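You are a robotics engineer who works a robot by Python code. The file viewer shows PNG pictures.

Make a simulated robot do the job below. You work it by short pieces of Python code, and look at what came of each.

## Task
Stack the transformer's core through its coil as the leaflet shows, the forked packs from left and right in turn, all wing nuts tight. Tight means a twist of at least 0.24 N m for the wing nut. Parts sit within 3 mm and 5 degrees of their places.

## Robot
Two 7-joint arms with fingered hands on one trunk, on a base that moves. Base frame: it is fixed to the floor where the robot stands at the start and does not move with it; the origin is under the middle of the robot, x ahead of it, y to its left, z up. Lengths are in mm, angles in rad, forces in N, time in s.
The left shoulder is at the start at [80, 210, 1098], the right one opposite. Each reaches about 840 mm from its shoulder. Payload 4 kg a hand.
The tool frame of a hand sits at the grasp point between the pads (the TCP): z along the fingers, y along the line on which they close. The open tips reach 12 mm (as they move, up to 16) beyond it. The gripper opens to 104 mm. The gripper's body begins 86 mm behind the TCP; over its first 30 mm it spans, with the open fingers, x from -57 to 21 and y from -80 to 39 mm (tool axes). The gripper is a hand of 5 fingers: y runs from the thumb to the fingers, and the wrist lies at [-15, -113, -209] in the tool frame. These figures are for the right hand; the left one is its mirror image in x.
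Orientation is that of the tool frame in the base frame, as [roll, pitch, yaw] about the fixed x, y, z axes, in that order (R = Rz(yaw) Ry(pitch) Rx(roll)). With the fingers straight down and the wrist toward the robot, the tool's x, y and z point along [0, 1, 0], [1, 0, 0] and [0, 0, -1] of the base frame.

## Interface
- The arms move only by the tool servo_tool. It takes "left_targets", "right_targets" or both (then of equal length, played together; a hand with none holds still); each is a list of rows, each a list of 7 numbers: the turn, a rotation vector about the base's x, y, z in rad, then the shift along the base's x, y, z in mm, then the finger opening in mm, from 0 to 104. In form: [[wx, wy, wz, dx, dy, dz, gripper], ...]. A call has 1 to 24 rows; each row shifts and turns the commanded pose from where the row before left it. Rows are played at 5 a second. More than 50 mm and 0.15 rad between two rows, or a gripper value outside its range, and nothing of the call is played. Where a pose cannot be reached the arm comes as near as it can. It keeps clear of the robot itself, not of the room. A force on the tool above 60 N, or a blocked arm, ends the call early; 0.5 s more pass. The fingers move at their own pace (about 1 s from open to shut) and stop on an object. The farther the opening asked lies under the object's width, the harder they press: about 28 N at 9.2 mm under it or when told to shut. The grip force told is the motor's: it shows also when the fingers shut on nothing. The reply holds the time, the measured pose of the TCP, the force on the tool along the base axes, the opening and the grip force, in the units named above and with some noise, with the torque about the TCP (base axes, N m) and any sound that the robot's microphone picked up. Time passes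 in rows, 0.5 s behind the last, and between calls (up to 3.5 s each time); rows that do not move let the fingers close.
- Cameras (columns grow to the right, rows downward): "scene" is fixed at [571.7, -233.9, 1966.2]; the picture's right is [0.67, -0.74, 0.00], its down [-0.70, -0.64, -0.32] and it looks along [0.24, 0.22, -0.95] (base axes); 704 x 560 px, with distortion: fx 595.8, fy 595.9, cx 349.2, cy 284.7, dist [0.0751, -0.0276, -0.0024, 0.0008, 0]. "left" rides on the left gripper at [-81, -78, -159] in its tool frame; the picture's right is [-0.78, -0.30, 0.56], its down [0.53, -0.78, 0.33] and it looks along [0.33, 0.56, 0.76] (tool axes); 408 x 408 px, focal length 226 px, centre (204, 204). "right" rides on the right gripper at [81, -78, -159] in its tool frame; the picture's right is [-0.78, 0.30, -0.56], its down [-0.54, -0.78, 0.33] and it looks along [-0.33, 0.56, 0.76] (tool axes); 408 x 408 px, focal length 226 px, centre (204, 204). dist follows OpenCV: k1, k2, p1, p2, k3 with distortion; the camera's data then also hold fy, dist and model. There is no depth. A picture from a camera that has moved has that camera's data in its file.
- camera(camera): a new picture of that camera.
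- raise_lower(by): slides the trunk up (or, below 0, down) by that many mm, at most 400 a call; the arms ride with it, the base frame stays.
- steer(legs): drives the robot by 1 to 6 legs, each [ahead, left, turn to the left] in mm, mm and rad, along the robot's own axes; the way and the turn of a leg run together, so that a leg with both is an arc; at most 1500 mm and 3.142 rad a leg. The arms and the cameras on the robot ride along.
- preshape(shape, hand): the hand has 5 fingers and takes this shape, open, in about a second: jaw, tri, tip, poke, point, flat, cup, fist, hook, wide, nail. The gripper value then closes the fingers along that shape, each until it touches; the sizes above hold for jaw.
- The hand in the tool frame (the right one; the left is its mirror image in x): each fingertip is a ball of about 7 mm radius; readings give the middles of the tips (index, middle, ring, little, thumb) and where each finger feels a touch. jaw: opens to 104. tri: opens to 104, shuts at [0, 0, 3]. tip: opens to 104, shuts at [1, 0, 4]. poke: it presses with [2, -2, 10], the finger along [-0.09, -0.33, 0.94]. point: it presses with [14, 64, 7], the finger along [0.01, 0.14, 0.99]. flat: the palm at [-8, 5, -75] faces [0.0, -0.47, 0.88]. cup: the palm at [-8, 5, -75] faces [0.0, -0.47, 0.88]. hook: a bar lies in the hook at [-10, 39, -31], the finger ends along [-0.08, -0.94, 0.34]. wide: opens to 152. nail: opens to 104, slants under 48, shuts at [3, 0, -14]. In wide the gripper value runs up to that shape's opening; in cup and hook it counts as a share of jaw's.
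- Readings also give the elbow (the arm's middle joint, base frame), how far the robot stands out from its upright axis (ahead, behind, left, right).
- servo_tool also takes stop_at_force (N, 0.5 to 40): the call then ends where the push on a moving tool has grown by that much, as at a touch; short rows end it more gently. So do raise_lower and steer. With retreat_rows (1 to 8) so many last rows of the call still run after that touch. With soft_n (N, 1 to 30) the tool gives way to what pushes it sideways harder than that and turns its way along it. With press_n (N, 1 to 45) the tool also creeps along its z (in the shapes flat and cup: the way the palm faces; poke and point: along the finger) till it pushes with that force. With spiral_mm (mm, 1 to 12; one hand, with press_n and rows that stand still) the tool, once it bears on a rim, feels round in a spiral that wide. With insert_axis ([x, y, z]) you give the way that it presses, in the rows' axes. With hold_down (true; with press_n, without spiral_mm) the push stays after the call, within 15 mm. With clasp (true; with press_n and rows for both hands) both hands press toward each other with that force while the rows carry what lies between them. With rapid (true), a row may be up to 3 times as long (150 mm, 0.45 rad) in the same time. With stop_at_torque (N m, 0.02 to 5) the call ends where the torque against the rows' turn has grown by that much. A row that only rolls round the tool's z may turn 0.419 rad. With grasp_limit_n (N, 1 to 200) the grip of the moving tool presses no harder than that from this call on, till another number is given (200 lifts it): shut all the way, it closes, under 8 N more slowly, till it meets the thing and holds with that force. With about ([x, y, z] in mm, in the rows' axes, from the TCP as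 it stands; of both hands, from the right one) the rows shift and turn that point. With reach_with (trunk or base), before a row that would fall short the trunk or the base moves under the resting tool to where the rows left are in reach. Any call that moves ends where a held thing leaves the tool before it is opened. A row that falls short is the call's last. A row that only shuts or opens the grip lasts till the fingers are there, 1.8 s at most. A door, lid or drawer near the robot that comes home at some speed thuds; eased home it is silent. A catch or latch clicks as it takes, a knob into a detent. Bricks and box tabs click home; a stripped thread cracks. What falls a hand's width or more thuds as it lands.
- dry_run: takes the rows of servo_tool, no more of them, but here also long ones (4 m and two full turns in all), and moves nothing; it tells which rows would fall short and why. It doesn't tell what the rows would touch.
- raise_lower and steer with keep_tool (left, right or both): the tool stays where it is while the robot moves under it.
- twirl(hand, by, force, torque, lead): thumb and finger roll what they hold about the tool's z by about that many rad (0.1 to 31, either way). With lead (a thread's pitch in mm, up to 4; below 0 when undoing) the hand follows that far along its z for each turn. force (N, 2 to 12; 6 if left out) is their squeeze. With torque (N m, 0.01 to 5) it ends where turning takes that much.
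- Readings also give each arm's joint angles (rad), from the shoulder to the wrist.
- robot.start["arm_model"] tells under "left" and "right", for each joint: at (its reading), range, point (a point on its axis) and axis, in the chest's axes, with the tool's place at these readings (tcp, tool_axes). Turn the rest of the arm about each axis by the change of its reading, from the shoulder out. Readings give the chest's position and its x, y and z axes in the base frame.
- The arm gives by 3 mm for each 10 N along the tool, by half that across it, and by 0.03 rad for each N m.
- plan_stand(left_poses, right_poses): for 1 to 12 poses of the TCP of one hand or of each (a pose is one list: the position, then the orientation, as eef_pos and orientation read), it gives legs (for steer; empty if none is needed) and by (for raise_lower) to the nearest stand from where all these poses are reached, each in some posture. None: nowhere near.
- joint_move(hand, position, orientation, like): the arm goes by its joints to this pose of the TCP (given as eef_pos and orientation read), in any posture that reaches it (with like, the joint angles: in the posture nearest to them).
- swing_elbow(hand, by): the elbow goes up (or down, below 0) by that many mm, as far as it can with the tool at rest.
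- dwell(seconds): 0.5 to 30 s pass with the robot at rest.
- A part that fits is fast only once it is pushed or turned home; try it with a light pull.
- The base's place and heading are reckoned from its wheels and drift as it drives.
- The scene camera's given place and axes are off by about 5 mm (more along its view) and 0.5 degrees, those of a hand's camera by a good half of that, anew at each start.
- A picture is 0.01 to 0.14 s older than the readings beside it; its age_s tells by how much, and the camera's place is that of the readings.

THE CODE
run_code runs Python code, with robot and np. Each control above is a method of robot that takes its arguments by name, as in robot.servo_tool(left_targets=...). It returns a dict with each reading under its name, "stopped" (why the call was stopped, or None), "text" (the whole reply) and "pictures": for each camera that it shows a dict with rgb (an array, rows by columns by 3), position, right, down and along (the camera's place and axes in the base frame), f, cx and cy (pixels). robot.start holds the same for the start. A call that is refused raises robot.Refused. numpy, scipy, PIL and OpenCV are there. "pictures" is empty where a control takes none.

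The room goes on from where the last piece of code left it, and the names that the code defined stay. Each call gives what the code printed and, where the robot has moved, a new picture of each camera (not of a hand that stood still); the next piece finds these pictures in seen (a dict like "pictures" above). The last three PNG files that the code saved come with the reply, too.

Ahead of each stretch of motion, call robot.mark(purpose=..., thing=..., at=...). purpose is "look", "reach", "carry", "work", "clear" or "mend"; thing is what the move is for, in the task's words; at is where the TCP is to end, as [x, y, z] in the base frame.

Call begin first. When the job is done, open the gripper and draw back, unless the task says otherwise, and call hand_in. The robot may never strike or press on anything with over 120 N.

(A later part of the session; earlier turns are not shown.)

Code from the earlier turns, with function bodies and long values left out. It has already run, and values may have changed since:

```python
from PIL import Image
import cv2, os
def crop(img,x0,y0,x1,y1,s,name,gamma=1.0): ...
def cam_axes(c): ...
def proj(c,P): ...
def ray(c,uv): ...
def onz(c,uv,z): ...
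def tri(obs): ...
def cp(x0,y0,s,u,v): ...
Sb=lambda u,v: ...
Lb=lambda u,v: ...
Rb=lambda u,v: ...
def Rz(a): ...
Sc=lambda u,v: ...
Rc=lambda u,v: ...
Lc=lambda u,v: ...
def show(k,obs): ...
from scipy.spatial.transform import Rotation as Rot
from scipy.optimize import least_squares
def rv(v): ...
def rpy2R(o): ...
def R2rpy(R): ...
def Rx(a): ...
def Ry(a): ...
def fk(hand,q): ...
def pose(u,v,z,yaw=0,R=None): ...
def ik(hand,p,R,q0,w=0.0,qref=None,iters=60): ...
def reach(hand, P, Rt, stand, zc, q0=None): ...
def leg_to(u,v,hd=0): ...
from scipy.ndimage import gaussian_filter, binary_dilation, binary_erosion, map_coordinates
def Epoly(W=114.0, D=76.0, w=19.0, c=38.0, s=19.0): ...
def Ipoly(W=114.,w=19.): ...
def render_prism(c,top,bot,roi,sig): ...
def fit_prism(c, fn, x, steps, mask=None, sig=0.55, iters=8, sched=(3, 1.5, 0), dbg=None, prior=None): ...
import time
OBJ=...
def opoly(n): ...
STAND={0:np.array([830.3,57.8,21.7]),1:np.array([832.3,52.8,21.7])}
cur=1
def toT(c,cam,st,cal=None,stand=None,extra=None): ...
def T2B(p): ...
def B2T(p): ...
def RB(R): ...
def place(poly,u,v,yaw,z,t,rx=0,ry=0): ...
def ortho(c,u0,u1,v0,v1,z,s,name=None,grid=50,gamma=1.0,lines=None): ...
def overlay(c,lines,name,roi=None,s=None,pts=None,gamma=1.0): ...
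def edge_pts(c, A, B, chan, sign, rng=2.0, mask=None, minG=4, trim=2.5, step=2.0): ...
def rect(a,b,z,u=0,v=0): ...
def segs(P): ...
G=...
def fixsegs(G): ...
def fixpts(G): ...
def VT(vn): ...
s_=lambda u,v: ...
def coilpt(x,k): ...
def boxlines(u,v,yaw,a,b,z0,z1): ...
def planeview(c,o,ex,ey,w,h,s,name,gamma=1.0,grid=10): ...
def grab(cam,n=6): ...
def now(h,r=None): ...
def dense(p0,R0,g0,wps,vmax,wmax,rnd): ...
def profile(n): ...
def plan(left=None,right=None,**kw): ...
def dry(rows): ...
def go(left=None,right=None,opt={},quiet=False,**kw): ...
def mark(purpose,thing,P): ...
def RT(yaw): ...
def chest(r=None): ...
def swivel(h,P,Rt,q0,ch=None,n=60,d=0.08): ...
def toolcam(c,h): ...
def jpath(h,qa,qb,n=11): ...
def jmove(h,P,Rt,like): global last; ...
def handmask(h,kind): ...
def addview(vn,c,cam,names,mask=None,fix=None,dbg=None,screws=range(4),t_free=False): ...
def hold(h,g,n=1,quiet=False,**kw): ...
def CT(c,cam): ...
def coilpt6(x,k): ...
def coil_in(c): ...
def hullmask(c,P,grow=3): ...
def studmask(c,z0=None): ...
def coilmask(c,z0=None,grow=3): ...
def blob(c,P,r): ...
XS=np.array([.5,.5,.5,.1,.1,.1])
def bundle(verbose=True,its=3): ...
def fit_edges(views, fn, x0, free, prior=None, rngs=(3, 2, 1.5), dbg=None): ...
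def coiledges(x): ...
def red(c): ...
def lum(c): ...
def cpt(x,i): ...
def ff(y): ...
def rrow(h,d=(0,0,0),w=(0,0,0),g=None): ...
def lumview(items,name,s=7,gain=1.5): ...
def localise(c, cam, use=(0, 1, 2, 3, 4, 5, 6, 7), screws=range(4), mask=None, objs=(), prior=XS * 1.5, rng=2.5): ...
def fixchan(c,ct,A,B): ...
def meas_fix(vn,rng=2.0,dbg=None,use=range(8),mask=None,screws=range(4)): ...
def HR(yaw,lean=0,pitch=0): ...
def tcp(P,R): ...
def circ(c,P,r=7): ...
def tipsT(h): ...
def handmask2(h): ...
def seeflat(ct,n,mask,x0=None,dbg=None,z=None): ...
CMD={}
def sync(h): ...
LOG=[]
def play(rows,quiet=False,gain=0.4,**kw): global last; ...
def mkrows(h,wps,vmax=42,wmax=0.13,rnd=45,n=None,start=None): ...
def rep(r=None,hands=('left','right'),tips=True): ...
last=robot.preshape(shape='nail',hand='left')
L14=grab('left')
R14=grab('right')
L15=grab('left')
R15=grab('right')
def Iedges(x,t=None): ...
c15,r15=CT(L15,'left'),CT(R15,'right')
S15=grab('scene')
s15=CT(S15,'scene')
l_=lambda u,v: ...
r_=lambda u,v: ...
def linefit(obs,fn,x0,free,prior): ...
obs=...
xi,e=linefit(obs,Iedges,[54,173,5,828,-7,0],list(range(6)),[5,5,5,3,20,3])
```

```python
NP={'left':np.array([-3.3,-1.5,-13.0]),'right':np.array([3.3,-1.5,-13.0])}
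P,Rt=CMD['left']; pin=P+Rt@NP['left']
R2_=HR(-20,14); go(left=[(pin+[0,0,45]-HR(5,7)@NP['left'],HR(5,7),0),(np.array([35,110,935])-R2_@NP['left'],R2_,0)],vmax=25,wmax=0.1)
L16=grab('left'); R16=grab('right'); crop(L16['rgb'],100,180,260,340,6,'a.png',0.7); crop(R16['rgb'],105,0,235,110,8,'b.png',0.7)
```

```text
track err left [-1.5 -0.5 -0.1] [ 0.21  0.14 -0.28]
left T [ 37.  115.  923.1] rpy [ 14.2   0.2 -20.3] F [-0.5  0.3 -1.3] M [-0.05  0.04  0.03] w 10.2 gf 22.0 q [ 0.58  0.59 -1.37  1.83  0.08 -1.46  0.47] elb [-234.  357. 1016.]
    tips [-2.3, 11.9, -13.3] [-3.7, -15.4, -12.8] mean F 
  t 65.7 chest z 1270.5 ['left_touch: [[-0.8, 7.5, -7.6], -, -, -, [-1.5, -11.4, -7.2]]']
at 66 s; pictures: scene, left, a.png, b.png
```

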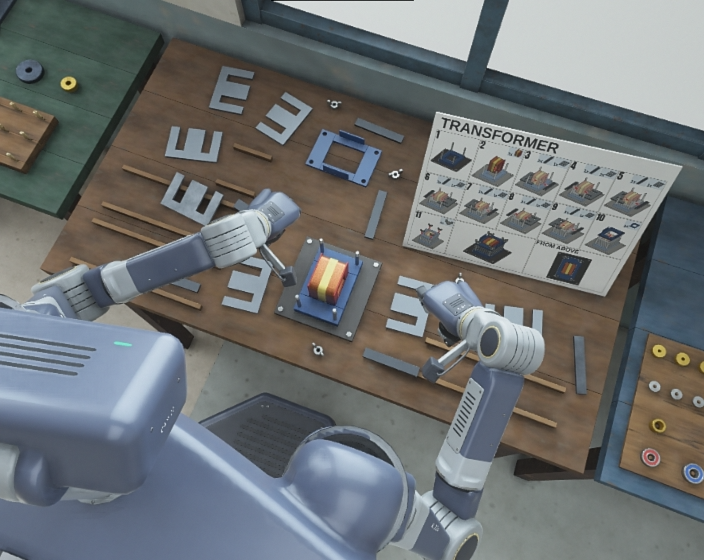

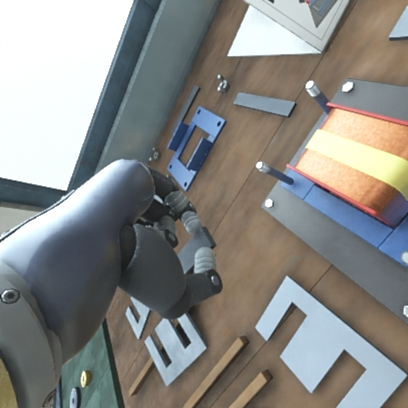

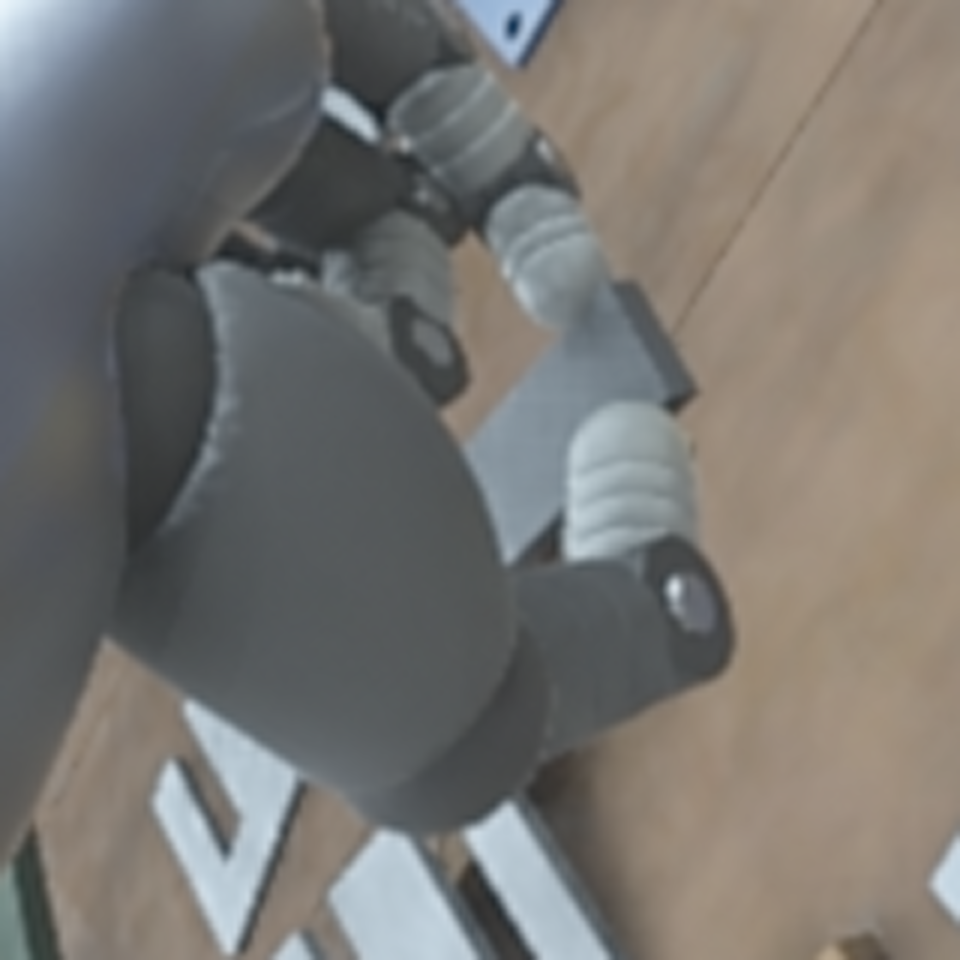

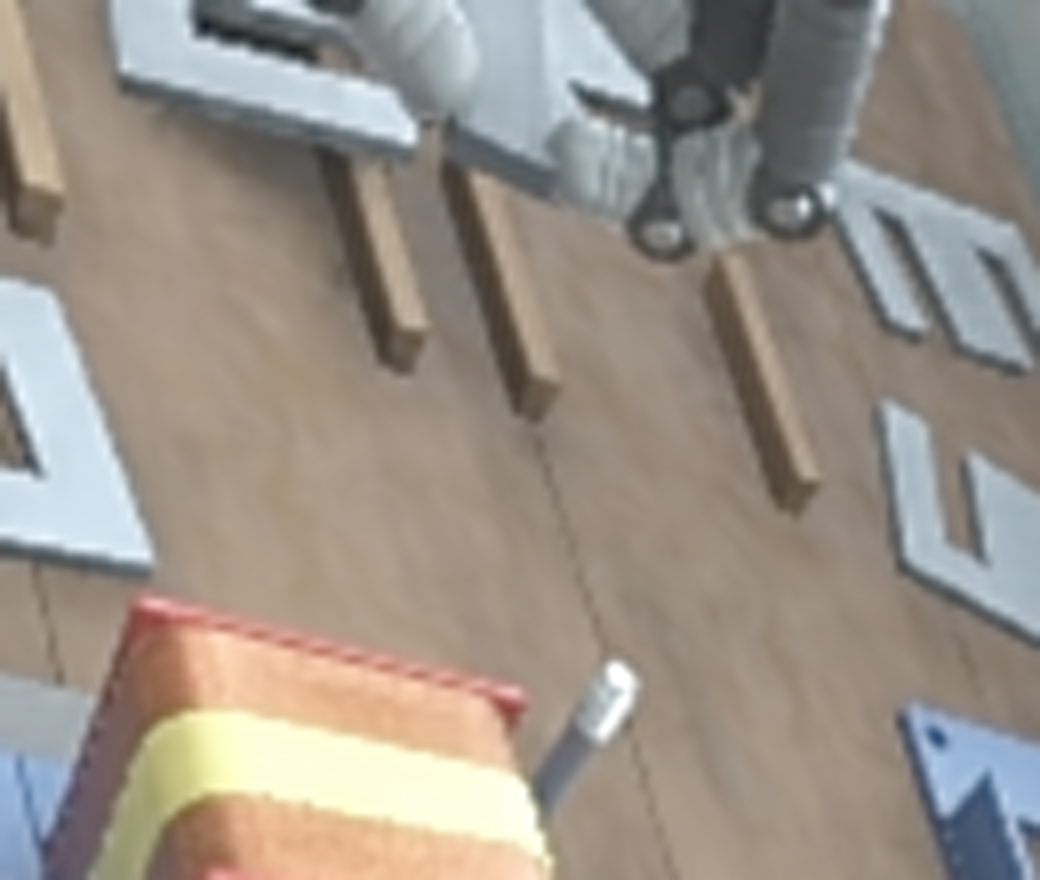

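```python
c16,r16=CT(L16,'left'),CT(R16,'right')
l_=lambda u,v:cp(100,180,6,u,v); r_=lambda u,v:cp(105,0,8,u,v)
obs=[(c16,1,l_(465,440)),(c16,1,l_(555,338)),(c16,3,l_(507,562)),(c16,3,l_(560,505)),(c16,0,l_(615,285)),(c16,0,l_(668,398)),(c16,4,l_(640,285)),(c16,4,l_(697,392)),(c16,3,l_(668,398)),(c16,1,l_(613,283)),
(r16,1,r_(545,10)),(r16,1,r_(548,120)),(r16,0,r_(452,118)),(r16,0,r_(550,165)),(r16,4,r_(445,155)),(r16,4,r_(545,198))]
xi,e=linefit(obs,Iedges,[55,155,-20,928,0,0],list(range(6)),[15,15,15,5,20,5]); print(xi.round(1),e)
overlay(c16,[np.array(e) for e in Iedges(xi)],'a.png',gamma=0.7); overlay(r16,[np.array(e) for e in Iedges(xi)],'b.png',roi=(135,0,215,50),gamma=0.7)
S16=grab('scene'); overlay(CT(S16,'scene'),[np.array(e) for e in Iedges(xi)],'c.png',roi=(210,165,320,290))
```

```text
[ 46.3 159.7 -12.2 928.3   1.3  -2.3] [-0.7 -0.9  0.2  0.5 -0.2  0.8 -0.3 -0.1  0.   0.2  1.4  2.1 -0.4  0.5 -1.   0.3 -0.2  0.1  0.2  0.   0.  -0.1]
at 66 s; pictures: a.png, b.png, c.png
```

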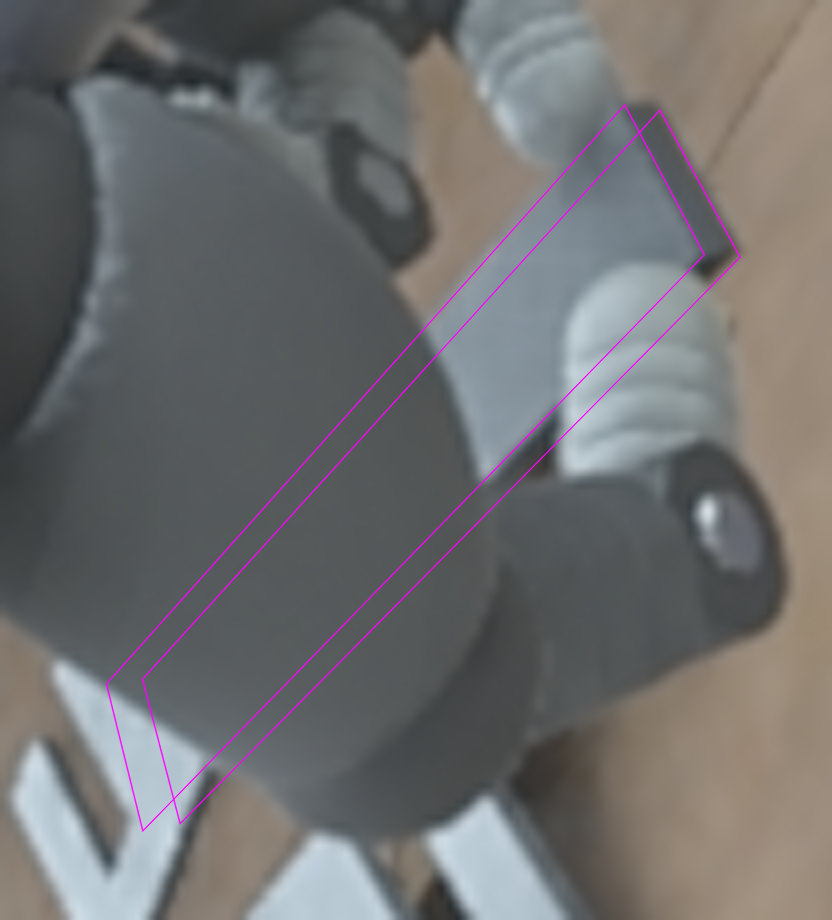

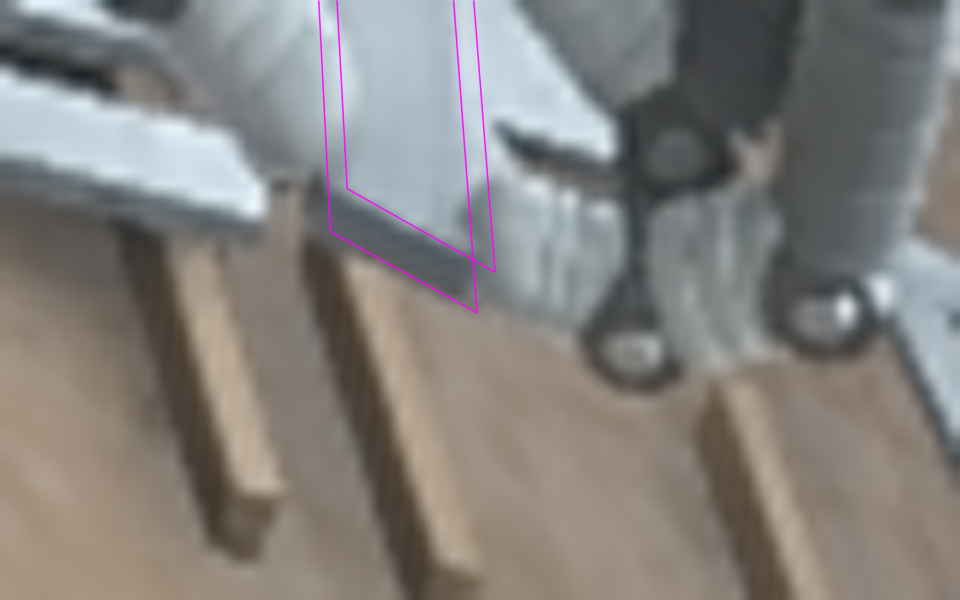

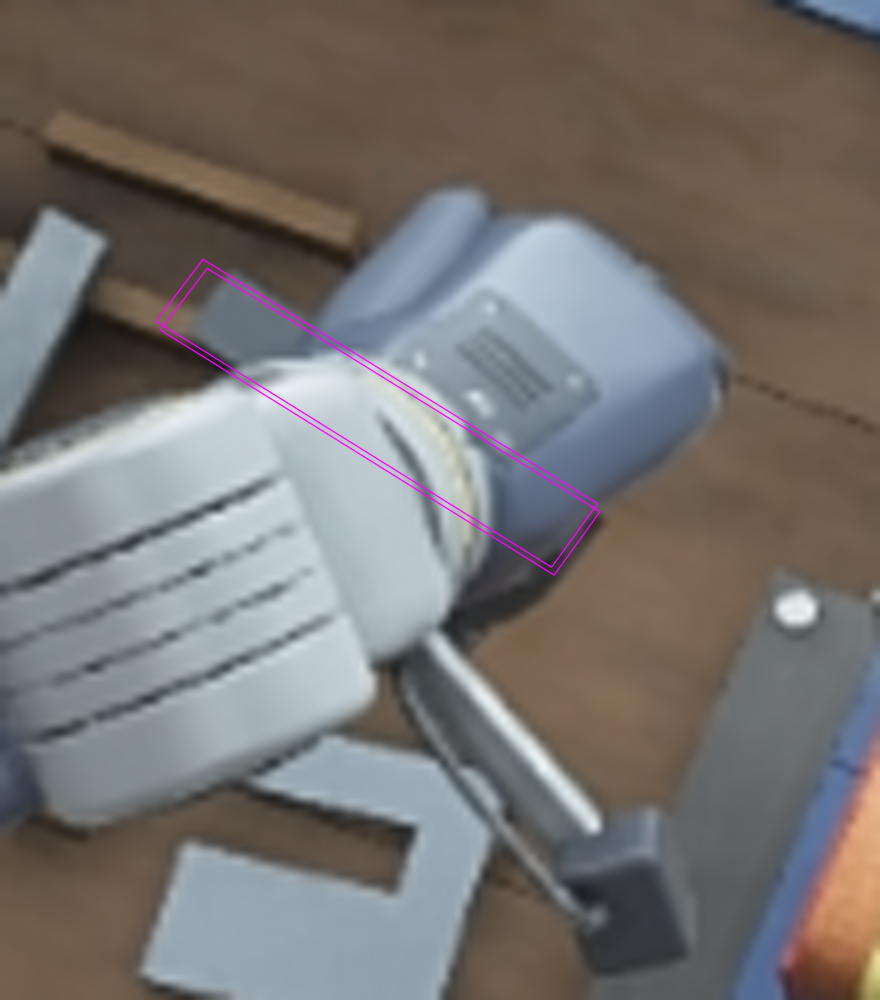

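```python
s16=CT(S16,'scene'); s_=lambda u,v:cp(210,165,8,u,v)
obs2=obs+[(s16,2,s_(237,272)),(s16,2,s_(192,335)),(s16,1,s_(240,274)),(s16,1,s_(315,322)),(s16,3,s_(195,337)),(s16,3,s_(245,368))]
for t in (5.2,6.0):
    xi,e=linefit(obs2,lambda x:Iedges(x,t),[55,155,-20,928,0,0],list(range(6)),[15,15,15,5,20,5]); print(t,xi.round(1),e,np.sum(e**2))
overlay(c16,[np.array(e) for e in Iedges(xi)],'a.png',gamma=0.7); overlay(s16,[np.array(e) for e in Iedges(xi)],'c.png',roi=(210,165,320,290))
def Ipose(x): return np.array([x[0],x[1],x[3]]),Rz(np.radians(x[2]))@Ry(np.radians(x[5]))@Rx(np.radians(x[4]))
P,Rt=now('left'); pI,RI=Ipose(xi); print('pinch in pack frame',[(RI.T@(t-pI)).round(1) for t in tipsT('left')[[0,4]]])
```

```text
5.2 [ 49.6 157.4 -15.1 921.3  -6.5  -4.6] [-1.6 -0.6  1.   0.9 -0.2  0.5  0.5  0.3 -0.3  1.1  0.9  2.2 -0.6  0.2 -1.   0.2  0.4  1.   0.4  0.3 -0.4 -0.2 -0.1  0.   0.1 -0.4 -0.1 -0.3] 15.64
6.0 [ 49.5 157.4 -15.2 920.8  -6.5  -4.6] [-1.6 -0.6  1.   0.9 -0.5  0.1  0.8  0.6 -0.3  1.1  1.   2.2 -0.9 -0.1 -0.6  0.5  0.5  1.   0.4  0.3 -0.4 -0.2 -0.1  0.   0.1 -0.4 -0.1 -0.3] 16.540000000000006
pinch in pack frame [array([ 11.6, -51.9,   7.9]), array([-15.6, -50.9,   9.5])]
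at 66 s; pictures: a.png, c.png
```

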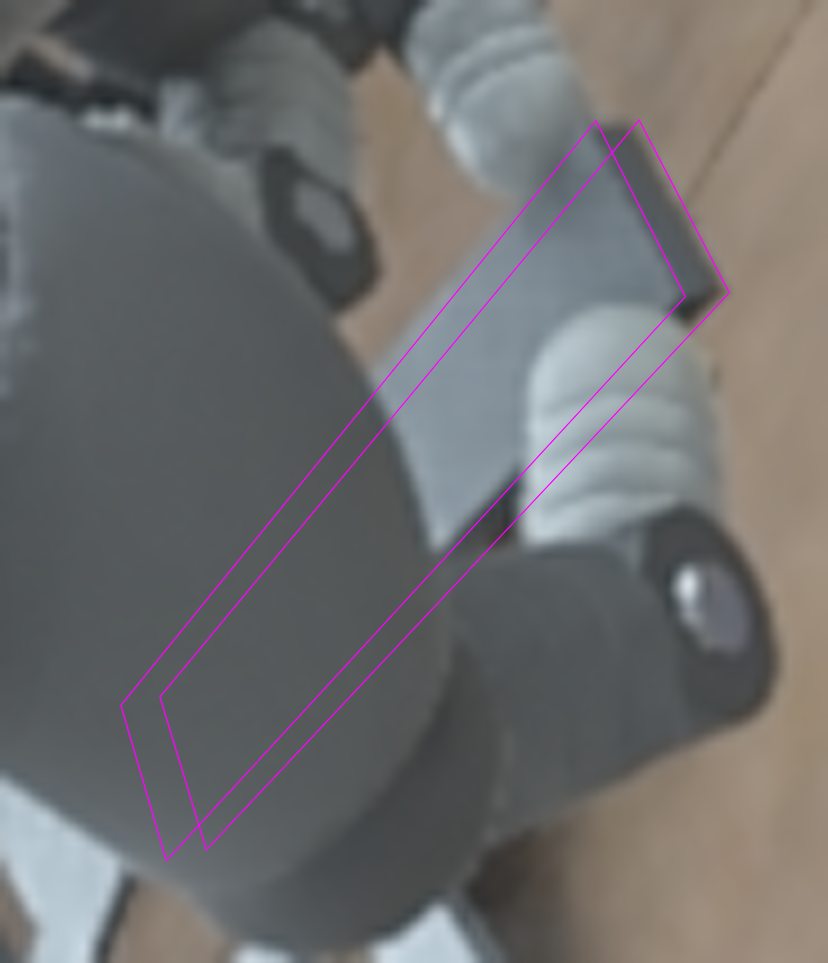

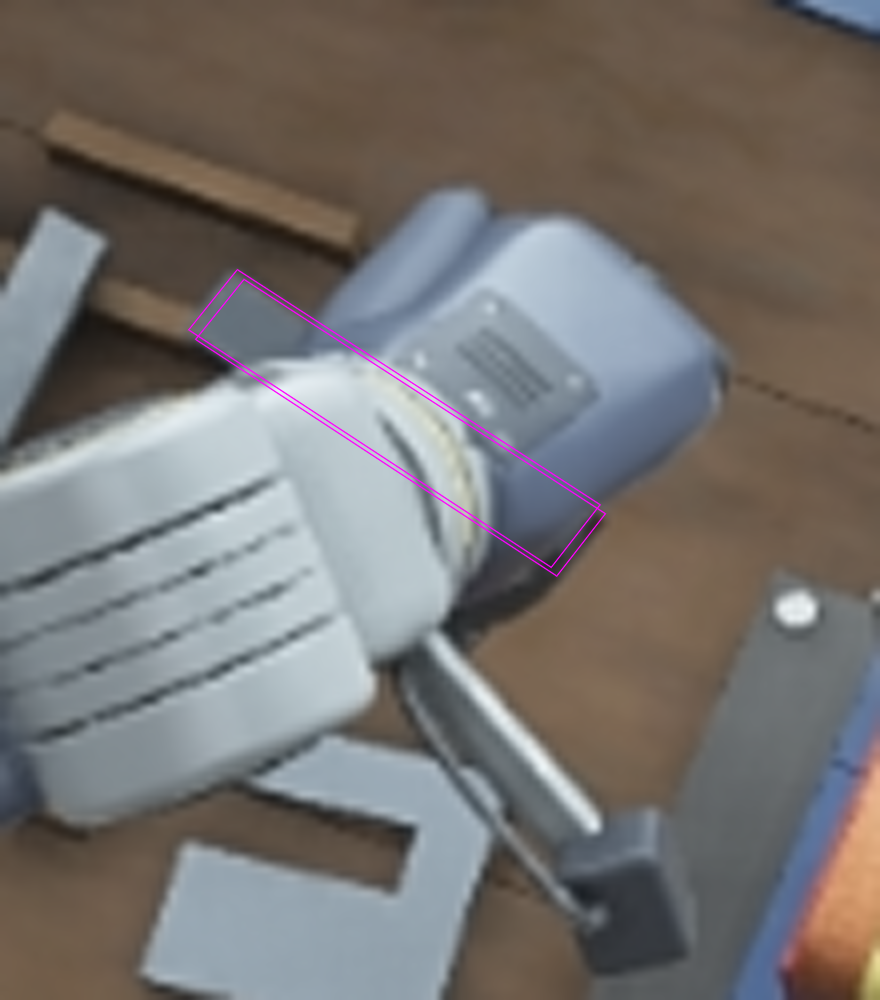

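```python
t15=[l for l in LOG if True][-2][2]
def pose_from_text(t,h):
    d={l.split(':')[0]:l.split(':',1)[1] for l in t.split('\n') if ':' in l}
    return B2T(eval(d[h+'_eef_pos'])),Rz(-np.radians(STAND[cur][2]))@rpy2R(eval(d[h+'_orientation']))
P15,R15_=pose_from_text(t15,'left'); print(P15)
c15,r15=CT(L15,'left'),CT(R15,'right')
l_=lambda u,v:cp(100,180,6,u,v); r_=lambda u,v:cp(105,0,8,u,v)
LM={'thumb tip':((612,460),(355,505)),'IP cap':((675,603),(272,468)),'MCP':((425,715),(278,275)),'thenar':((300,500),(420,225)),'idx tip':((578,268),(475,535)),'DIP cap':((568,135),(537,565)),'PIP cap':((470,10),(630,515)),'mid DIP cap':((432,342),(438,392)),'mid PIP cap':((428,195),(523,453))}
for k,(a,b) in LM.items():
    Pw,e=tri([(c15,l_(*a)),(r15,r_(*b))]); print(k,(R15_.T@(Pw-P15)).round(1),e)
```

```text
[ 57.75327429 126.23518522 826.2       ]
thumb tip [  2.6 -11.7  -9.5] [array([ 0. , -0.5]), array([-0.2, -0.1])]
IP cap [ -4.4 -36.1 -19. ] [array([-0.2,  1. ]), array([0.4, 0.3])]
MCP [  6.  -44.2 -52.9] [array([ 0.2, -0.4]), array([-0.1, -0.1])]
thenar [-11.6 -33.3 -82.7] [array([ 0.7, -2.9]), array([-0.8, -0.6])]
idx tip [ -4.3  13.8 -14.6] [array([-0.2, -1.2]), array([-0.6, -0.1])]
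DIP cap [ -9.9  30.6 -15.6] [array([0.4, 1.2]), array([ 0.6, -0. ])]
PIP cap [-12.1  43.6 -35.7] [array([0. , 0.1]), array([ 0., -0.])]
mid DIP cap [  4.9  -1.4 -39.2] [array([0.1, 1.4]), array([0.6, 0.2])]
mid PIP cap [  6.   25.1 -30.1] [array([0.3, 0.9]), array([ 0.4, -0. ])]
at 66 s; pictures: none, as the robot has not moved
```

```python
def ntcp(h,P,R): return np.array(P,float)-R@NP[h]
Rp=HR(-101,11)
mark('carry','straight pack',ntcp('left',[-51,-38,835],Rp))
rows=plan(left=[(ntcp('left',[0,40,945],HR(-60,13)),HR(-60,13),0),(ntcp('left',[-48,-44,940],HR(-96,11)),HR(-96,11),0),(ntcp('left',[-48,-44,917],Rp),Rp,0)],vmax=25,wmax=0.12,rnd=30); dry(rows); play(rows)
L17=grab('left'); R17=grab('right'); S17=grab('scene')
crop(L17['rgb'],100,150,300,350,5,'a.png',0.7); crop(R17['rgb'],80,20,250,190,6,'b.png',0.7); crop(S17['rgb'],280,220,400,340,8,'c.png',0.7)
```

```text
14 rows; dry: every row is in reach
left fingertips at the last pose, as now bent (base frame): [[810.0, -16.0, 916.0], [810.0, -2.0, 962.0], [824.0, 3.0, 974.0], [835.0, 5.0, 981.0], [804.0, 11.0, 916.0]]
  track err left [ 2.1  1.  -1.4] [ 0.13  0.21 -0.15]
left T [-40.6 -45.6 903.5] rpy [  10.8    0.1 -101.2] F [-0.6 -0.3 -1.1] M [ 0.01  0.06 -0.01] w 10.3 gf 22.0 q [ 0.35  0.85 -1.45  1.58  1.12 -1.05 -0.75] elb [-154.  347. 1068.]
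    tips [-3.3, 13.3, -12.6] [-2.9, -16.2, -13.9] mean F 
  t 68.9 chest z 1270.0 ['left_touch: [[0.7, 8.3, -8.1], -, -, -, [-1.0, -10.7, -7.8]]']
at 69 s; pictures: scene, left, a.png, b.png, c.png
```

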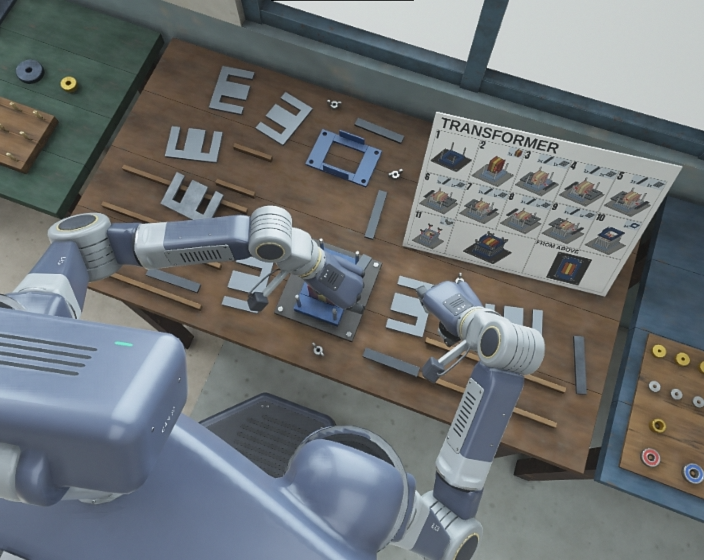

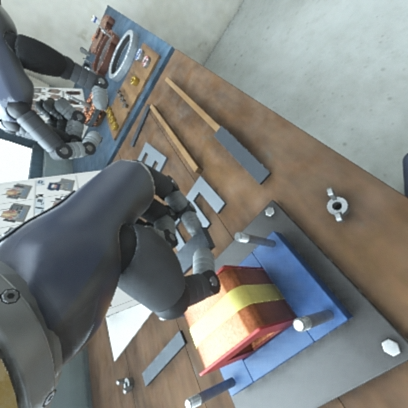

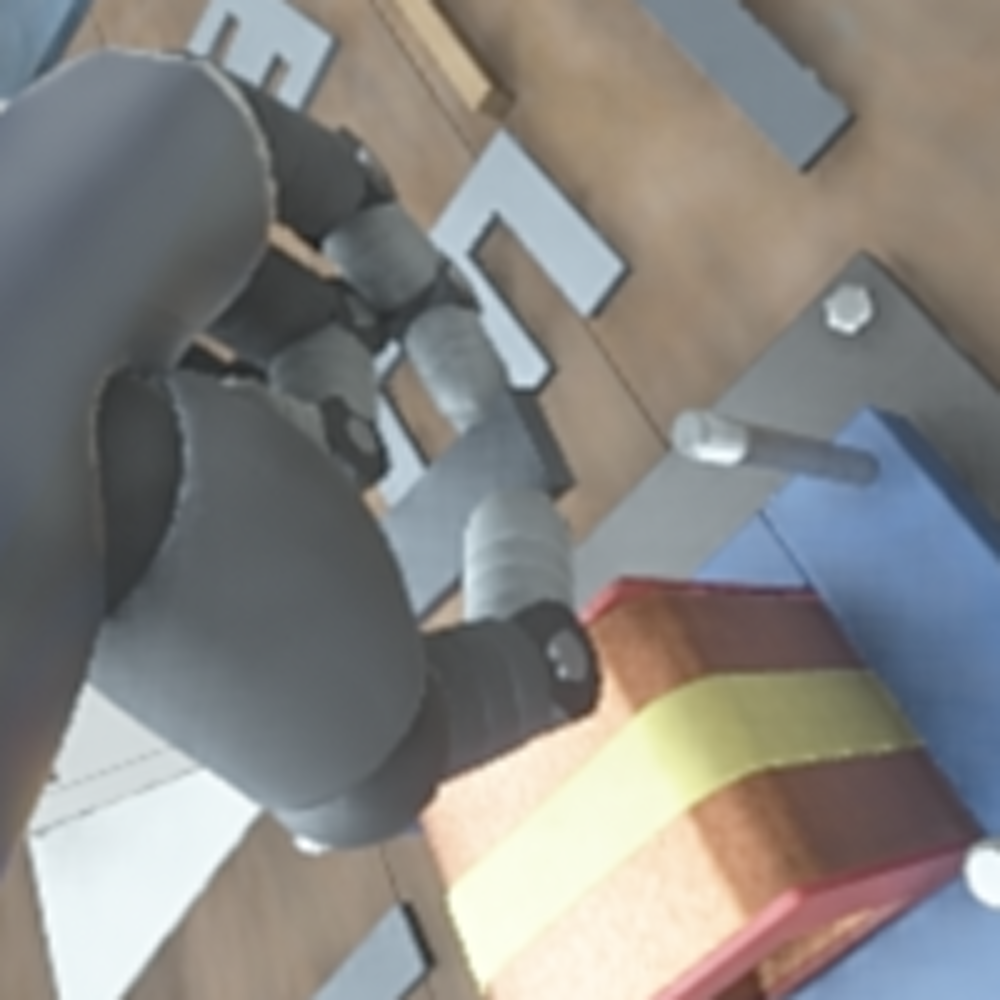

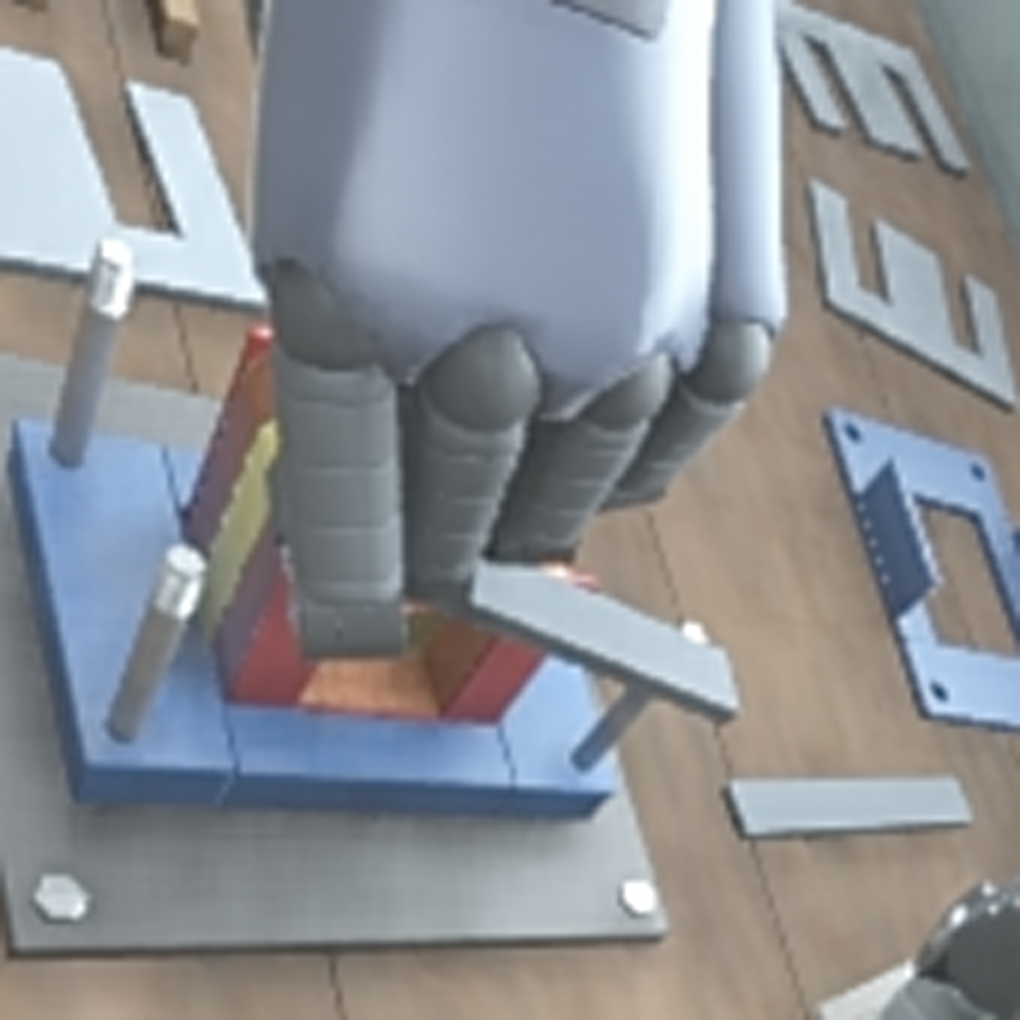

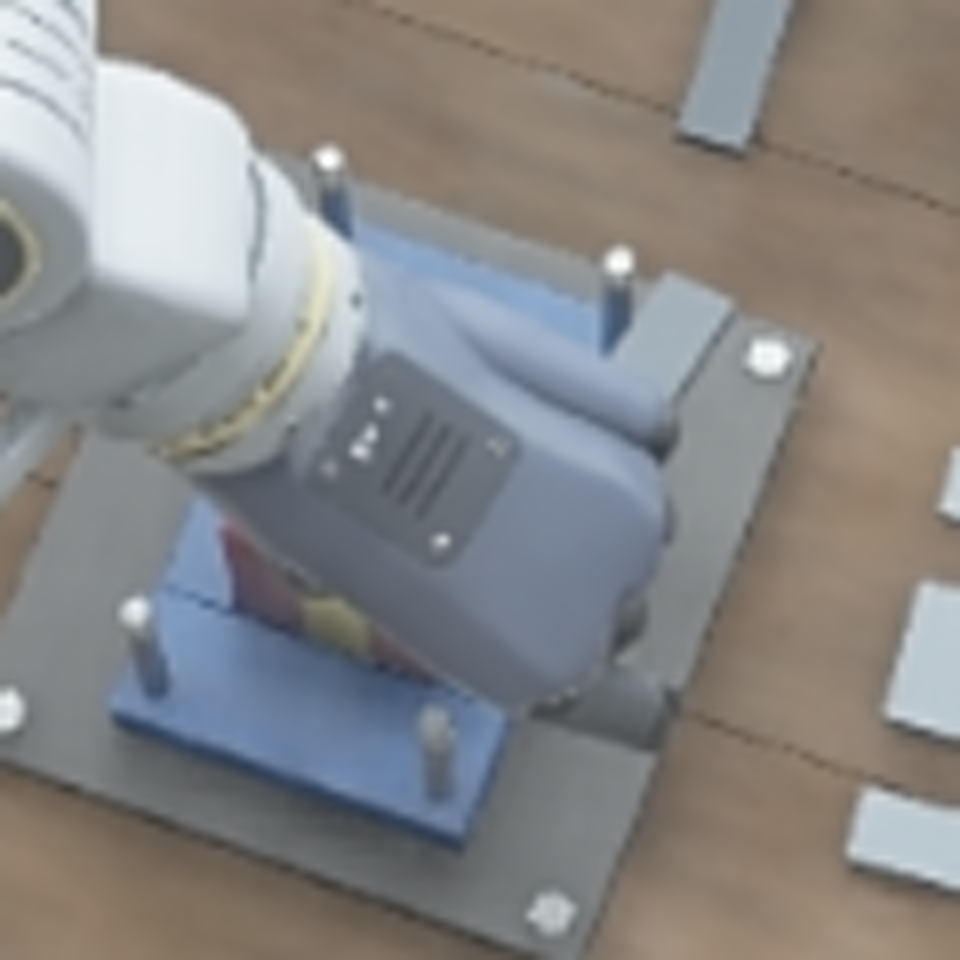

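```python
def handcaps(h,r=None):
    r=r or last; T=np.array(r[h+'_fingertips'],float); s=1 if h=='left' else -1; m=lambda p:np.array([s*p[0],p[1],p[2]],float)
    ti,tt=T[0],T[4]; di=ti[1]-13; dt=tt[1]+15
    ch=[[(tt,7.5),(m((0,-40+dt,-22)),10),(m((2,-44+0.7*dt,-55)),12),(m((-5,-30+0.2*dt,-85)),19),(m((0,-35,-110)),20)],
        [(ti,7.5),(m((-4,31+di,-17)),8.5),(m((-6,44+0.8*di,-36)),10),(m((-12,33,-75)),12)],
        [(T[1],7.5),(m((11,-1,-39)),8.5),(m((13,25,-30)),10),(m((10,35,-72)),12)],
        [(T[2],7.5),(m((26,-2,-47)),8.5),(m((28,22,-38)),10),(m((28,30,-78)),12)],
        [(T[3],7),(m((38,-3,-55)),8),(m((40,15,-50)),9),(m((46,22,-85)),11)]]
    caps=[(a,b) for c in ch for a,b in zip(c[:-1],c[1:])]
    for x0,x1 in((-12,0),(10,10),(28,20),(46,32)): caps.append(((m((x0,30,-78)),14),(m((x1,-55,-140)),24)))
    caps+=[((m((15,-55,-140)),36),(m((15,-113,-209)),48)),((m((-81,-78,-159)),22),(m((-90,-92,-178)),22)),((m((-90,-92,-178)),7),(m((0,-80,-170)),7))]
    P,Rt=now(h,r); return [((Rt@a[0]+P,a[1]),(Rt@b[0]+P,b[1])) for a,b in caps]
def occl(c,P,caps,grow=1.5):
    # True where the sight line from the camera to P meets a capsule
    o=np.asarray(c['position']); P=np.atleast_2d(P); D=P-o; L=np.linalg.norm(D,axis=1); D=D/L[:,None]; hit=np.zeros(len(P),bool)
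    for (a,ra),(b,rb) in caps:
        if min(np.linalg.norm(a-o),np.linalg.norm(b-o))<35: continue
        for t in np.linspace(0,1,max(3,int(np.linalg.norm(b-a)/4))):
            q=a+(b-a)*t-o; s=D@q; d=np.linalg.norm(q-s[:,None]*D,axis=1); r=ra+(rb-ra)*t
            hit|=(d<r+grow)&(s<L+0.6*r)&(s>0)
    return hit
def boxhit(c,P,lo,hi):
    o=np.asarray(c['position']); D=np.atleast_2d(P)-o
    with np.errstate(all='ignore'): t0=(np.array(lo)-o)/D; t1=(np.array(hi)-o)/D
    a=np.minimum(t0,t1).max(1); b=np.maximum(t0,t1).min(1); return (a<b)&(a<1-1e-4)&(b>0)
def studcaps(): return [((p+[0,0,G['zb']],3.8),(p+[0,0,G['zb']+60],3.8)) for p in rect(62,38,0)]
def hidden(c,P,caps,grow=1.5):
    return occl(c,P,caps,grow)|boxhit(c,P,[-37.5,-28,G['zb']],[37.5,28,G['zb']+62])
def pverts(poly,x,t=None): return place(poly,x[0],x[1],x[2],x[3],t or G['t'],x[4],x[5])
def psamples(poly,step=2.5,trim=2.0):
    S=[];D=[]
    for a,b in segs(poly):
        L=np.linalg.norm(b-a)
        for t in np.arange(trim,L-trim+.01,step): S.append(a+(b-a)*t/L); D.append((b-a)/L)
    return np.c_[S,np.zeros(len(S))],np.c_[D,np.zeros(len(D))]
def xR(x): return Rz(np.radians(x[2]))@Ry(np.radians(x[5]))@Rx(np.radians(x[4]))
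def R2x(p,R): e=np.degrees(Rot.from_matrix(R).as_euler('xyz')); return np.array([p[0],p[1],e[2],p[2],e[0],e[1]])
def edgeprep(c,sig):
    g=gaussian_filter(np.log(lum(c)+15),sig)*100; gy,gx=np.gradient(g); return gx,gy
def edgegeo(c,x,S,D,t):
    R=xR(x); P=(S+[0,0,t])@R.T+[x[0],x[1],x[3]]; d=D@R.T; nout=np.cross(d,R[:,2]); p=proj(c,P); e=proj(c,P+d)-p; e/=np.linalg.norm(e,axis=1)[:,None]
    n=np.c_[e[:,1],-e[:,0]]; sgn=np.sign(((proj(c,P-nout)-p)*n).sum(1)); n*=sgn[:,None]   # n points into the top face
    side=(((proj(c,P-R[:,2]*t)-p)*-n).sum(1))   # width in px of the visible side face
    return P,p,n,side
def fitpack(cams,poly,x0,caps,search=None,pivot=None,prior=(3,3,6,2,10,5),dbg=None,free=range(6),t=None,verbose=True,lines=None):
    t=t or G['t']; x=np.array(x0,float); S,D=psamples(poly); free=list(free); prior=np.array(prior,float)
    def vis(c,x):
        P,p,n,side=edgegeo(c,x,S,D,t); H,W=c['rgb'].shape[:2]
        return ~hidden(c,P,caps)&(p[:,0]>5)&(p[:,0]<W-6)&(p[:,1]>5)&(p[:,1]<H-6)
    if search:
        GR=[edgeprep(c,1.0) for c in cams]; V=[vis(c,x) for c in cams]; best=(-1e9,x); pv=np.array(pivot if pivot is not None else [0,0,0.]); pw=xR(x)@pv+[x[0],x[1],x[3]]; R0_=xR(x)
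        def score(y):
            s=0
            for c,(gx,gy),v in zip(cams,GR,V):
                if v.sum()<3: continue
                P,p,n,side=edgegeo(c,y,S[v],D[v],t); g=map_coordinates(gx,p.T[::-1],order=1)*n[:,0]+map_coordinates(gy,p.T[::-1],order=1)*n[:,1]
                s+=np.clip(np.where(side>0.7,g,np.maximum(g,-0.6*g)),-6,9).sum()
            return s
        import itertools
        for a,b,c_,du,dv in itertools.product(*[np.arange(-m,m+1e-6,st) if m else [0] for m,st in zip(search,(1.,1.5,1.5,1.,1.))]):
            R=R0_@rv(np.radians([b,c_,a])); y=R2x(pw+[du,dv,0]-R@pv,R); s=score(y)
            if s>best[0]: best=(s,y)
        x=best[1].copy(); x[2]=x0[2]+(x[2]-x0[2]+180)%360-180
    xin=x.copy(); GR=[edgeprep(c,0.5) for c in cams]
    for rng in(2.5,1.5,1.0):
        ob=[]
        for c,(gx,gy) in zip(cams,GR):
            v=vis(c,x)
            if v.sum()<3: continue
            P,p,n,side=edgegeo(c,x,S[v],D[v],t); ss=np.arange(-rng,rng+.01,0.1); q=p[:,None]+ss[None,:,None]*n[:,None]
            g=map_coordinates(gx,[q[...,1],q[...,0]],order=3)*n[:,0,None]+map_coordinates(gy,[q[...,1],q[...,0]],order=3)*n[:,1,None]
            g=np.where(side[:,None]>0.7,g,np.abs(g)); i=g.argmax(1); gm=g.max(1); ok=(i>0)&(i<len(ss)-1)&(gm>4)
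            ob.append((c,S[v][ok],D[v][ok],(p+ss[i][:,None]*n)[ok],np.minimum(gm[ok]/12,1)))
        def res(y):
            z=x.copy(); z[free]=y; r=[]
            for c,s_,d_,m,w in ob:
                if len(m): P,p,n,side=edgegeo(c,z,s_,d_,t); r.append(w*((m-p)*n).sum(1))
            return np.concatenate(r+[0.7*(y-xin[free])/prior[free]])
        s=least_squares(res,x[free],loss='cauchy',f_scale=0.4); x[free]=s.x
    if verbose: print('fit',x.round(2),'n',[len(o[3]) for o in ob],'rms',round(float(np.sqrt(np.mean(s.fun**2))),2),'sd',(0.6*np.sqrt(np.diag(np.linalg.inv(s.jac.T@s.jac)))).round(1))
    if dbg: panel(cams,[pverts(poly,x,t)[0]]+(lines or []),dbg,{id(o[0]):o[3] for o in ob})
    return x
def panel(cams,lines,name,pts=None,size=440,gamma=0.75,mg=10):
    ims=[]
    for c in cams:
        p=proj(c,np.vstack(lines)); H,W=c['rgb'].shape[:2]; p=np.clip(p,0,[W,H]); ce=(p.min(0)+p.max(0))/2; hw=(p.max(0)-p.min(0)).max()/2+mg; s=size/(2*hw)
        M=np.array([[s,0,size/2-s*ce[0]],[0,s,size/2-s*ce[1]]]); im=cv2.warpAffine(np.asarray(c['rgb'],np.float32),M,(size,size),flags=cv2.INTER_CUBIC); im=(255*(np.clip(im,0,255)/255)**gamma).astype(np.uint8)
        for V in lines: cv2.polylines(im,[np.round((proj(c,V)*s+M[:,2])*16).astype(np.int32)],len(V)>2,(255,0,255),1,cv2.LINE_AA,4)
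        for q in (pts or {}).get(id(c),[]): cv2.circle(im,tuple(np.round((q*s+M[:,2])*16).astype(int).tolist()),20,(0,255,0),-1,cv2.LINE_AA,4)
        ims.append(im)
    Image.fromarray(np.hstack(ims)).save(name)
def localise(c,cam,caps,objs=(),prior=XS*1.5,stack=None):
    ex=np.zeros(6); st=cur if cam!='scene' else 0; lite={k:v for k,v in c.items() if k!='rgb'}; ct=toT(c,cam,st)
    if cam=='scene': return ct
    fs=fixsegs(G)[:4]; fp=fixpts(G)[:4]; OM=[]; ob=[]; sp=[]
    for n in objs:
        top=place(opoly(n),*OBJ[n],G['zt'],G['t'])[0]; S,D=psamples(opoly(n)); x=np.array([OBJ[n][0],OBJ[n][1],OBJ[n][2],G['zt'],0,0]); OM.append((x,S,D))
    gx,gy=edgeprep(c,0.5); H,W=gx.shape; inside=lambda p:(p[...,0]>6)&(p[...,0]<W-7)&(p[...,1]>6)&(p[...,1]<H-7)
    S,D=psamples(rect(G['hu'],G['hv'],0)[:,:2],3); keep=np.abs(S[:,0])>59 if stack else np.ones(len(S),bool); OM.append((np.array([0,0,0,G['zb']-G['t'],0,0]),S[keep],D[keep]))
    for rng in(3,1.5):
        ct=toT(c,cam,st,extra=ex); ob=[]; sp=[]
        for k,(x,S,D) in enumerate(OM):
            P,p,n,side=edgegeo(ct,x,S,D,G['t']); v=~hidden(ct,P,caps,3)&inside(p)&((P-ct['position'])@ct['along']>50)
            if k==len(OM)-1: v&=side>0.5
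            if stack: v&=~boxhit(ct,P,[-58,-48,G['zb']+.5],[58,48,G['zb']+stack])
            if v.sum()<4: continue
            p,n=p[v],n[v]; ss=np.arange(-rng,rng+.01,0.1); q=p[:,None]+ss[None,:,None]*n[:,None]
            g=map_coordinates(gx,[q[...,1],q[...,0]],order=3)*n[:,0,None]+map_coordinates(gy,[q[...,1],q[...,0]],order=3)*n[:,1,None]
            i=g.argmax(1); ok=(i>0)&(i<len(ss)-1)&(g.max(1)>4)
            if ok.sum()>3: ob.append((x,S[v][ok],D[v][ok],(p+ss[i][:,None]*n)[ok]))
        for P in fp:
            if inside(proj(ct,P)) and not hidden(ct,P+[0,0,1],caps,8)[0] and not (stack and boxhit(ct,P,[-78,-55,G['zb']-15],[78,55,G['zb']+stack+5])[0]) and not boxhit(ct,P,[-76,-52,G['zb']-15],[76,52,G['zb']+3])[0]:
                p=blob(ct,P,max(4,7*c['f']/np.linalg.norm(P-ct['position'])+1.5))
                if p is not None: sp.append((P,p))
        def res(e):
            t=toT(lite,cam,st,extra=e); r=[e/prior]
            for x,S,D,m in ob: P,p,n,side=edgegeo(t,x,S,D,G['t']); r.append(np.arctan(((m-p)*n).sum(1)/0.8)*0.8/0.3*np.sqrt(6/max(len(m),12)))
            for P,p in sp: r.append((proj(t,P)-p)/max(0.35,0.7*c['f']/np.linalg.norm(P-t['position'])))
            return np.concatenate(r)
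        s=least_squares(res,ex,loss='soft_l1',f_scale=2); ex=s.x
    print(' loc',cam,ex.round(2),[len(o[3]) for o in ob],len(sp),'cost',round(s.cost,1))
    ct=toT(c,cam,st,extra=ex); ct['ex']=ex; return ct
INHAND={}
def keep_inhand(h,x): P,Rt=now(h); INHAND[h]=(Rt.T@(np.array([x[0],x[1],x[3]])-P),Rt.T@xR(x))
def from_inhand(h): P,Rt=now(h); p,R=INHAND[h]; return R2x(P+Rt@p,Rt@R)
P16,R16_=pose_from_text(LOG[-2][2],'left'); INHAND['left']=(R16_.T@(np.array([xi[0],xi[1],xi[3]])-P16),R16_.T@xR(xi))
FLAT=['Ea','Eb','Ec','Ee','Ef','Eg','I2','I3','I4','I6']
caps=handcaps('left')+handcaps('right')+studcaps()
t0=time.time()
cams=[localise(L17,'left',caps,FLAT),localise(R17,'right',caps,FLAT),localise(S17,'scene',caps)]
x0=from_inhand('left'); print(x0.round(1))
xi=fitpack(cams,Ipoly(),x0,caps,search=(9,9,0,1,1),pivot=[0,-50,3],dbg='a.png'); print(time.time()-t0)
print(pverts(Ipoly(),xi)[1].round(1))
```

```text
loc left [-0.16 -0.2  -0.06 -0.06  0.03  0.11] [80, 47, 103, 39, 31] 2 cost 6.7
 loc right [ 0.3  -0.04  1.04 -0.01  0.02 -0.15] [133, 202, 181, 233, 139, 71, 104, 78] 3 cost 14.6
[  3.  -51.2 -95.8 898.5  -9.9  -4.4]
fit [  2.63 -51.13 -98.27 902.63  -8.83  -4.19] n [20, 50, 25] rms 0.21 sd [0.3 0.2 0.4 0.3 0.3 1. ]
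3.4379913806915283
[[-51.7 -33.  910.7]
 [-54.4 -51.8 912. ]
 [ 56.9 -69.2 894.6]
 [ 59.6 -50.5 893.2]]
at 69 s; pictures: a.png
```

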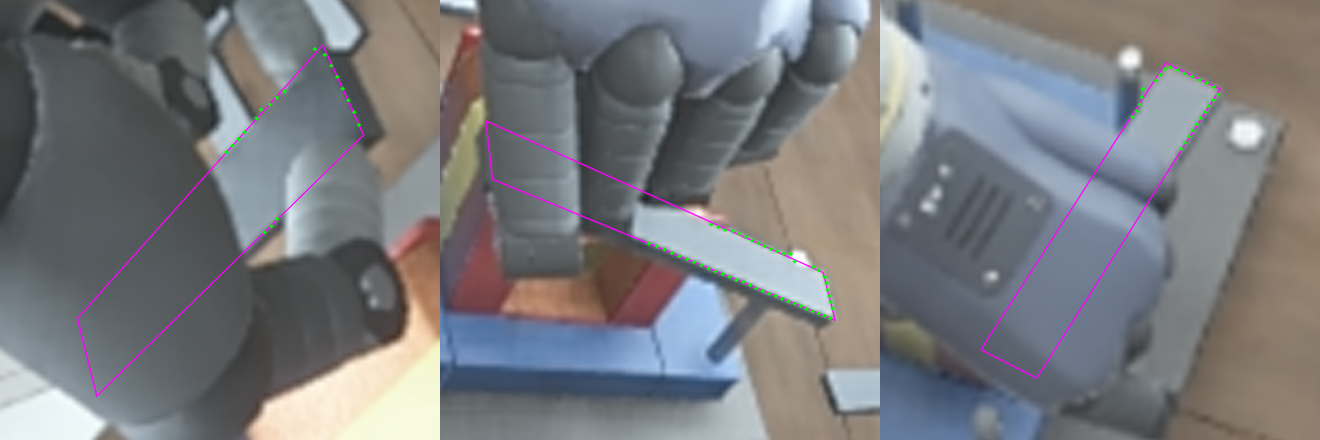

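```python
keep_inhand('left',xi)
def handfor(h,x): p,R=INHAND[h]; Rh=xR(x)@R.T; return np.array([x[0],x[1],x[3]])-Rh@p,Rh
def clearance(h,P,Rt):
    r=dict(last); r[h+'_eef_pos']=T2B(P); r[h+'_orientation']=R2rpy(RB(Rt)); out={}
    for k,((a,ra),(b,rb)) in enumerate(handcaps(h,r)):
        for t in np.linspace(0,1,8):
            q=a+(b-a)*t; rr=ra+(rb-ra)*t
            d=np.linalg.norm(np.maximum(np.abs(q-[0,0,G['zb']+22])-[37.3,28,39.5],0))-rr; out['coil']=min(out.get('coil',(99,0)),(round(float(d),1),k))
            for p in rect(62,38,0):
                d=np.hypot(np.linalg.norm(q[:2]-p[:2]),max(0,q[2]-G['zb']-62))-3.8-rr; out['stud']=min(out.get('stud',(99,0)),(round(float(d),1),k))
    return out
xt=xi.copy(); xt[:3]=[-1.5,-55,-90]
for z in (880,860,841):
    xt[3]=z; print(z,clearance('left',*handfor('left',xt)))
xf=xt.copy(); xf[:2]=[0,-38.5]; print(clearance('left',*handfor('left',xf))); xf[3]=826; print(clearance('left',*handfor('left',xf)))
xa=xt.copy(); xa[3]=897
go(left=[(*handfor('left',xa),0),(*handfor('left',xt),0)],vmax=7,wmax=0.06,rnd=6,opt=dict(stop_at_force=2.5))
def look(h,poly,search=(3,3,0,1,1),pivot=[0,-50,3],dbg='a.png',stack=None,x0=None,keep=True,**kw):
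    global cams,caps
    caps=handcaps('left')+handcaps('right')+studcaps()
    cams=[localise(grab(k,4),k,caps,FLAT,stack=stack) for k in('left','right','scene')]
    x0=from_inhand(h) if x0 is None else np.array(x0,float)
    x=fitpack(cams,poly,x0,caps,search=search,pivot=pivot,dbg=dbg,**kw); print('  was',x0.round(1))
    if keep: keep_inhand(h,x)
    return x
xi=look('left',Ipoly()); print(pverts(Ipoly(),xi)[1].round(1))
```

```text
880 {'coil': (6.1, 0), 'stud': (2.1, 0)}
860 {'coil': (-0.2, 0), 'stud': (1.1, 0)}
841 {'coil': (-0.2, 0), 'stud': (1.1, 0)}
{'coil': (-1.7, 0), 'stud': (7.0, 7)}
{'coil': (-1.7, 0), 'stud': (4.4, 7)}
  track err left [ 0.   0.5 -1.6] [ 0.06  0.11 -0.13]
left T [-45.1 -55.2 840.3] rpy [ 10.7   0.1 -93. ] F [-0.9  0.2  0.2] M [0.02 0.01 0.05] w 10.3 gf 22.3 q [ 0.35  0.72 -1.53  1.49  0.92 -0.9  -0.62] elb [-183.  336. 1045.]
    tips [-2.9, 13.5, -11.5] [-1.5, -16.1, -14.7] mean F 
  t 72.4 chest z 1270.3 ['left_touch: [[1.1, 7.8, -6.4], -, -, -, [0.6, -10.5, -8.2]]']
 loc left [-0.55  0.84 -0.1  -0.17  0.13  0.04] [37, 166, 41, 43, 31] 1 cost 10.0
 loc right [ 0.39 -0.32  1.    0.02  0.03 -0.13] [233, 233, 70, 123, 233, 141, 68, 104, 37] 3 cost 16.4
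fit [ -0.8  -57.69 -94.51 839.61  -8.84  -3.58] n [9, 33, 27] rms 0.17 sd [0.6 0.4 0.6 0.6 0.4 2.1]
  was [ -1.5 -54.6 -90.1 839.3  -8.9  -4.1]
[[-56.2 -43.3 847.8]
 [-57.7 -62.2 848.9]
 [ 54.6 -72.1 831.5]
 [ 56.  -53.2 830.3]]
at 72 s; pictures: scene, left, a.png
```

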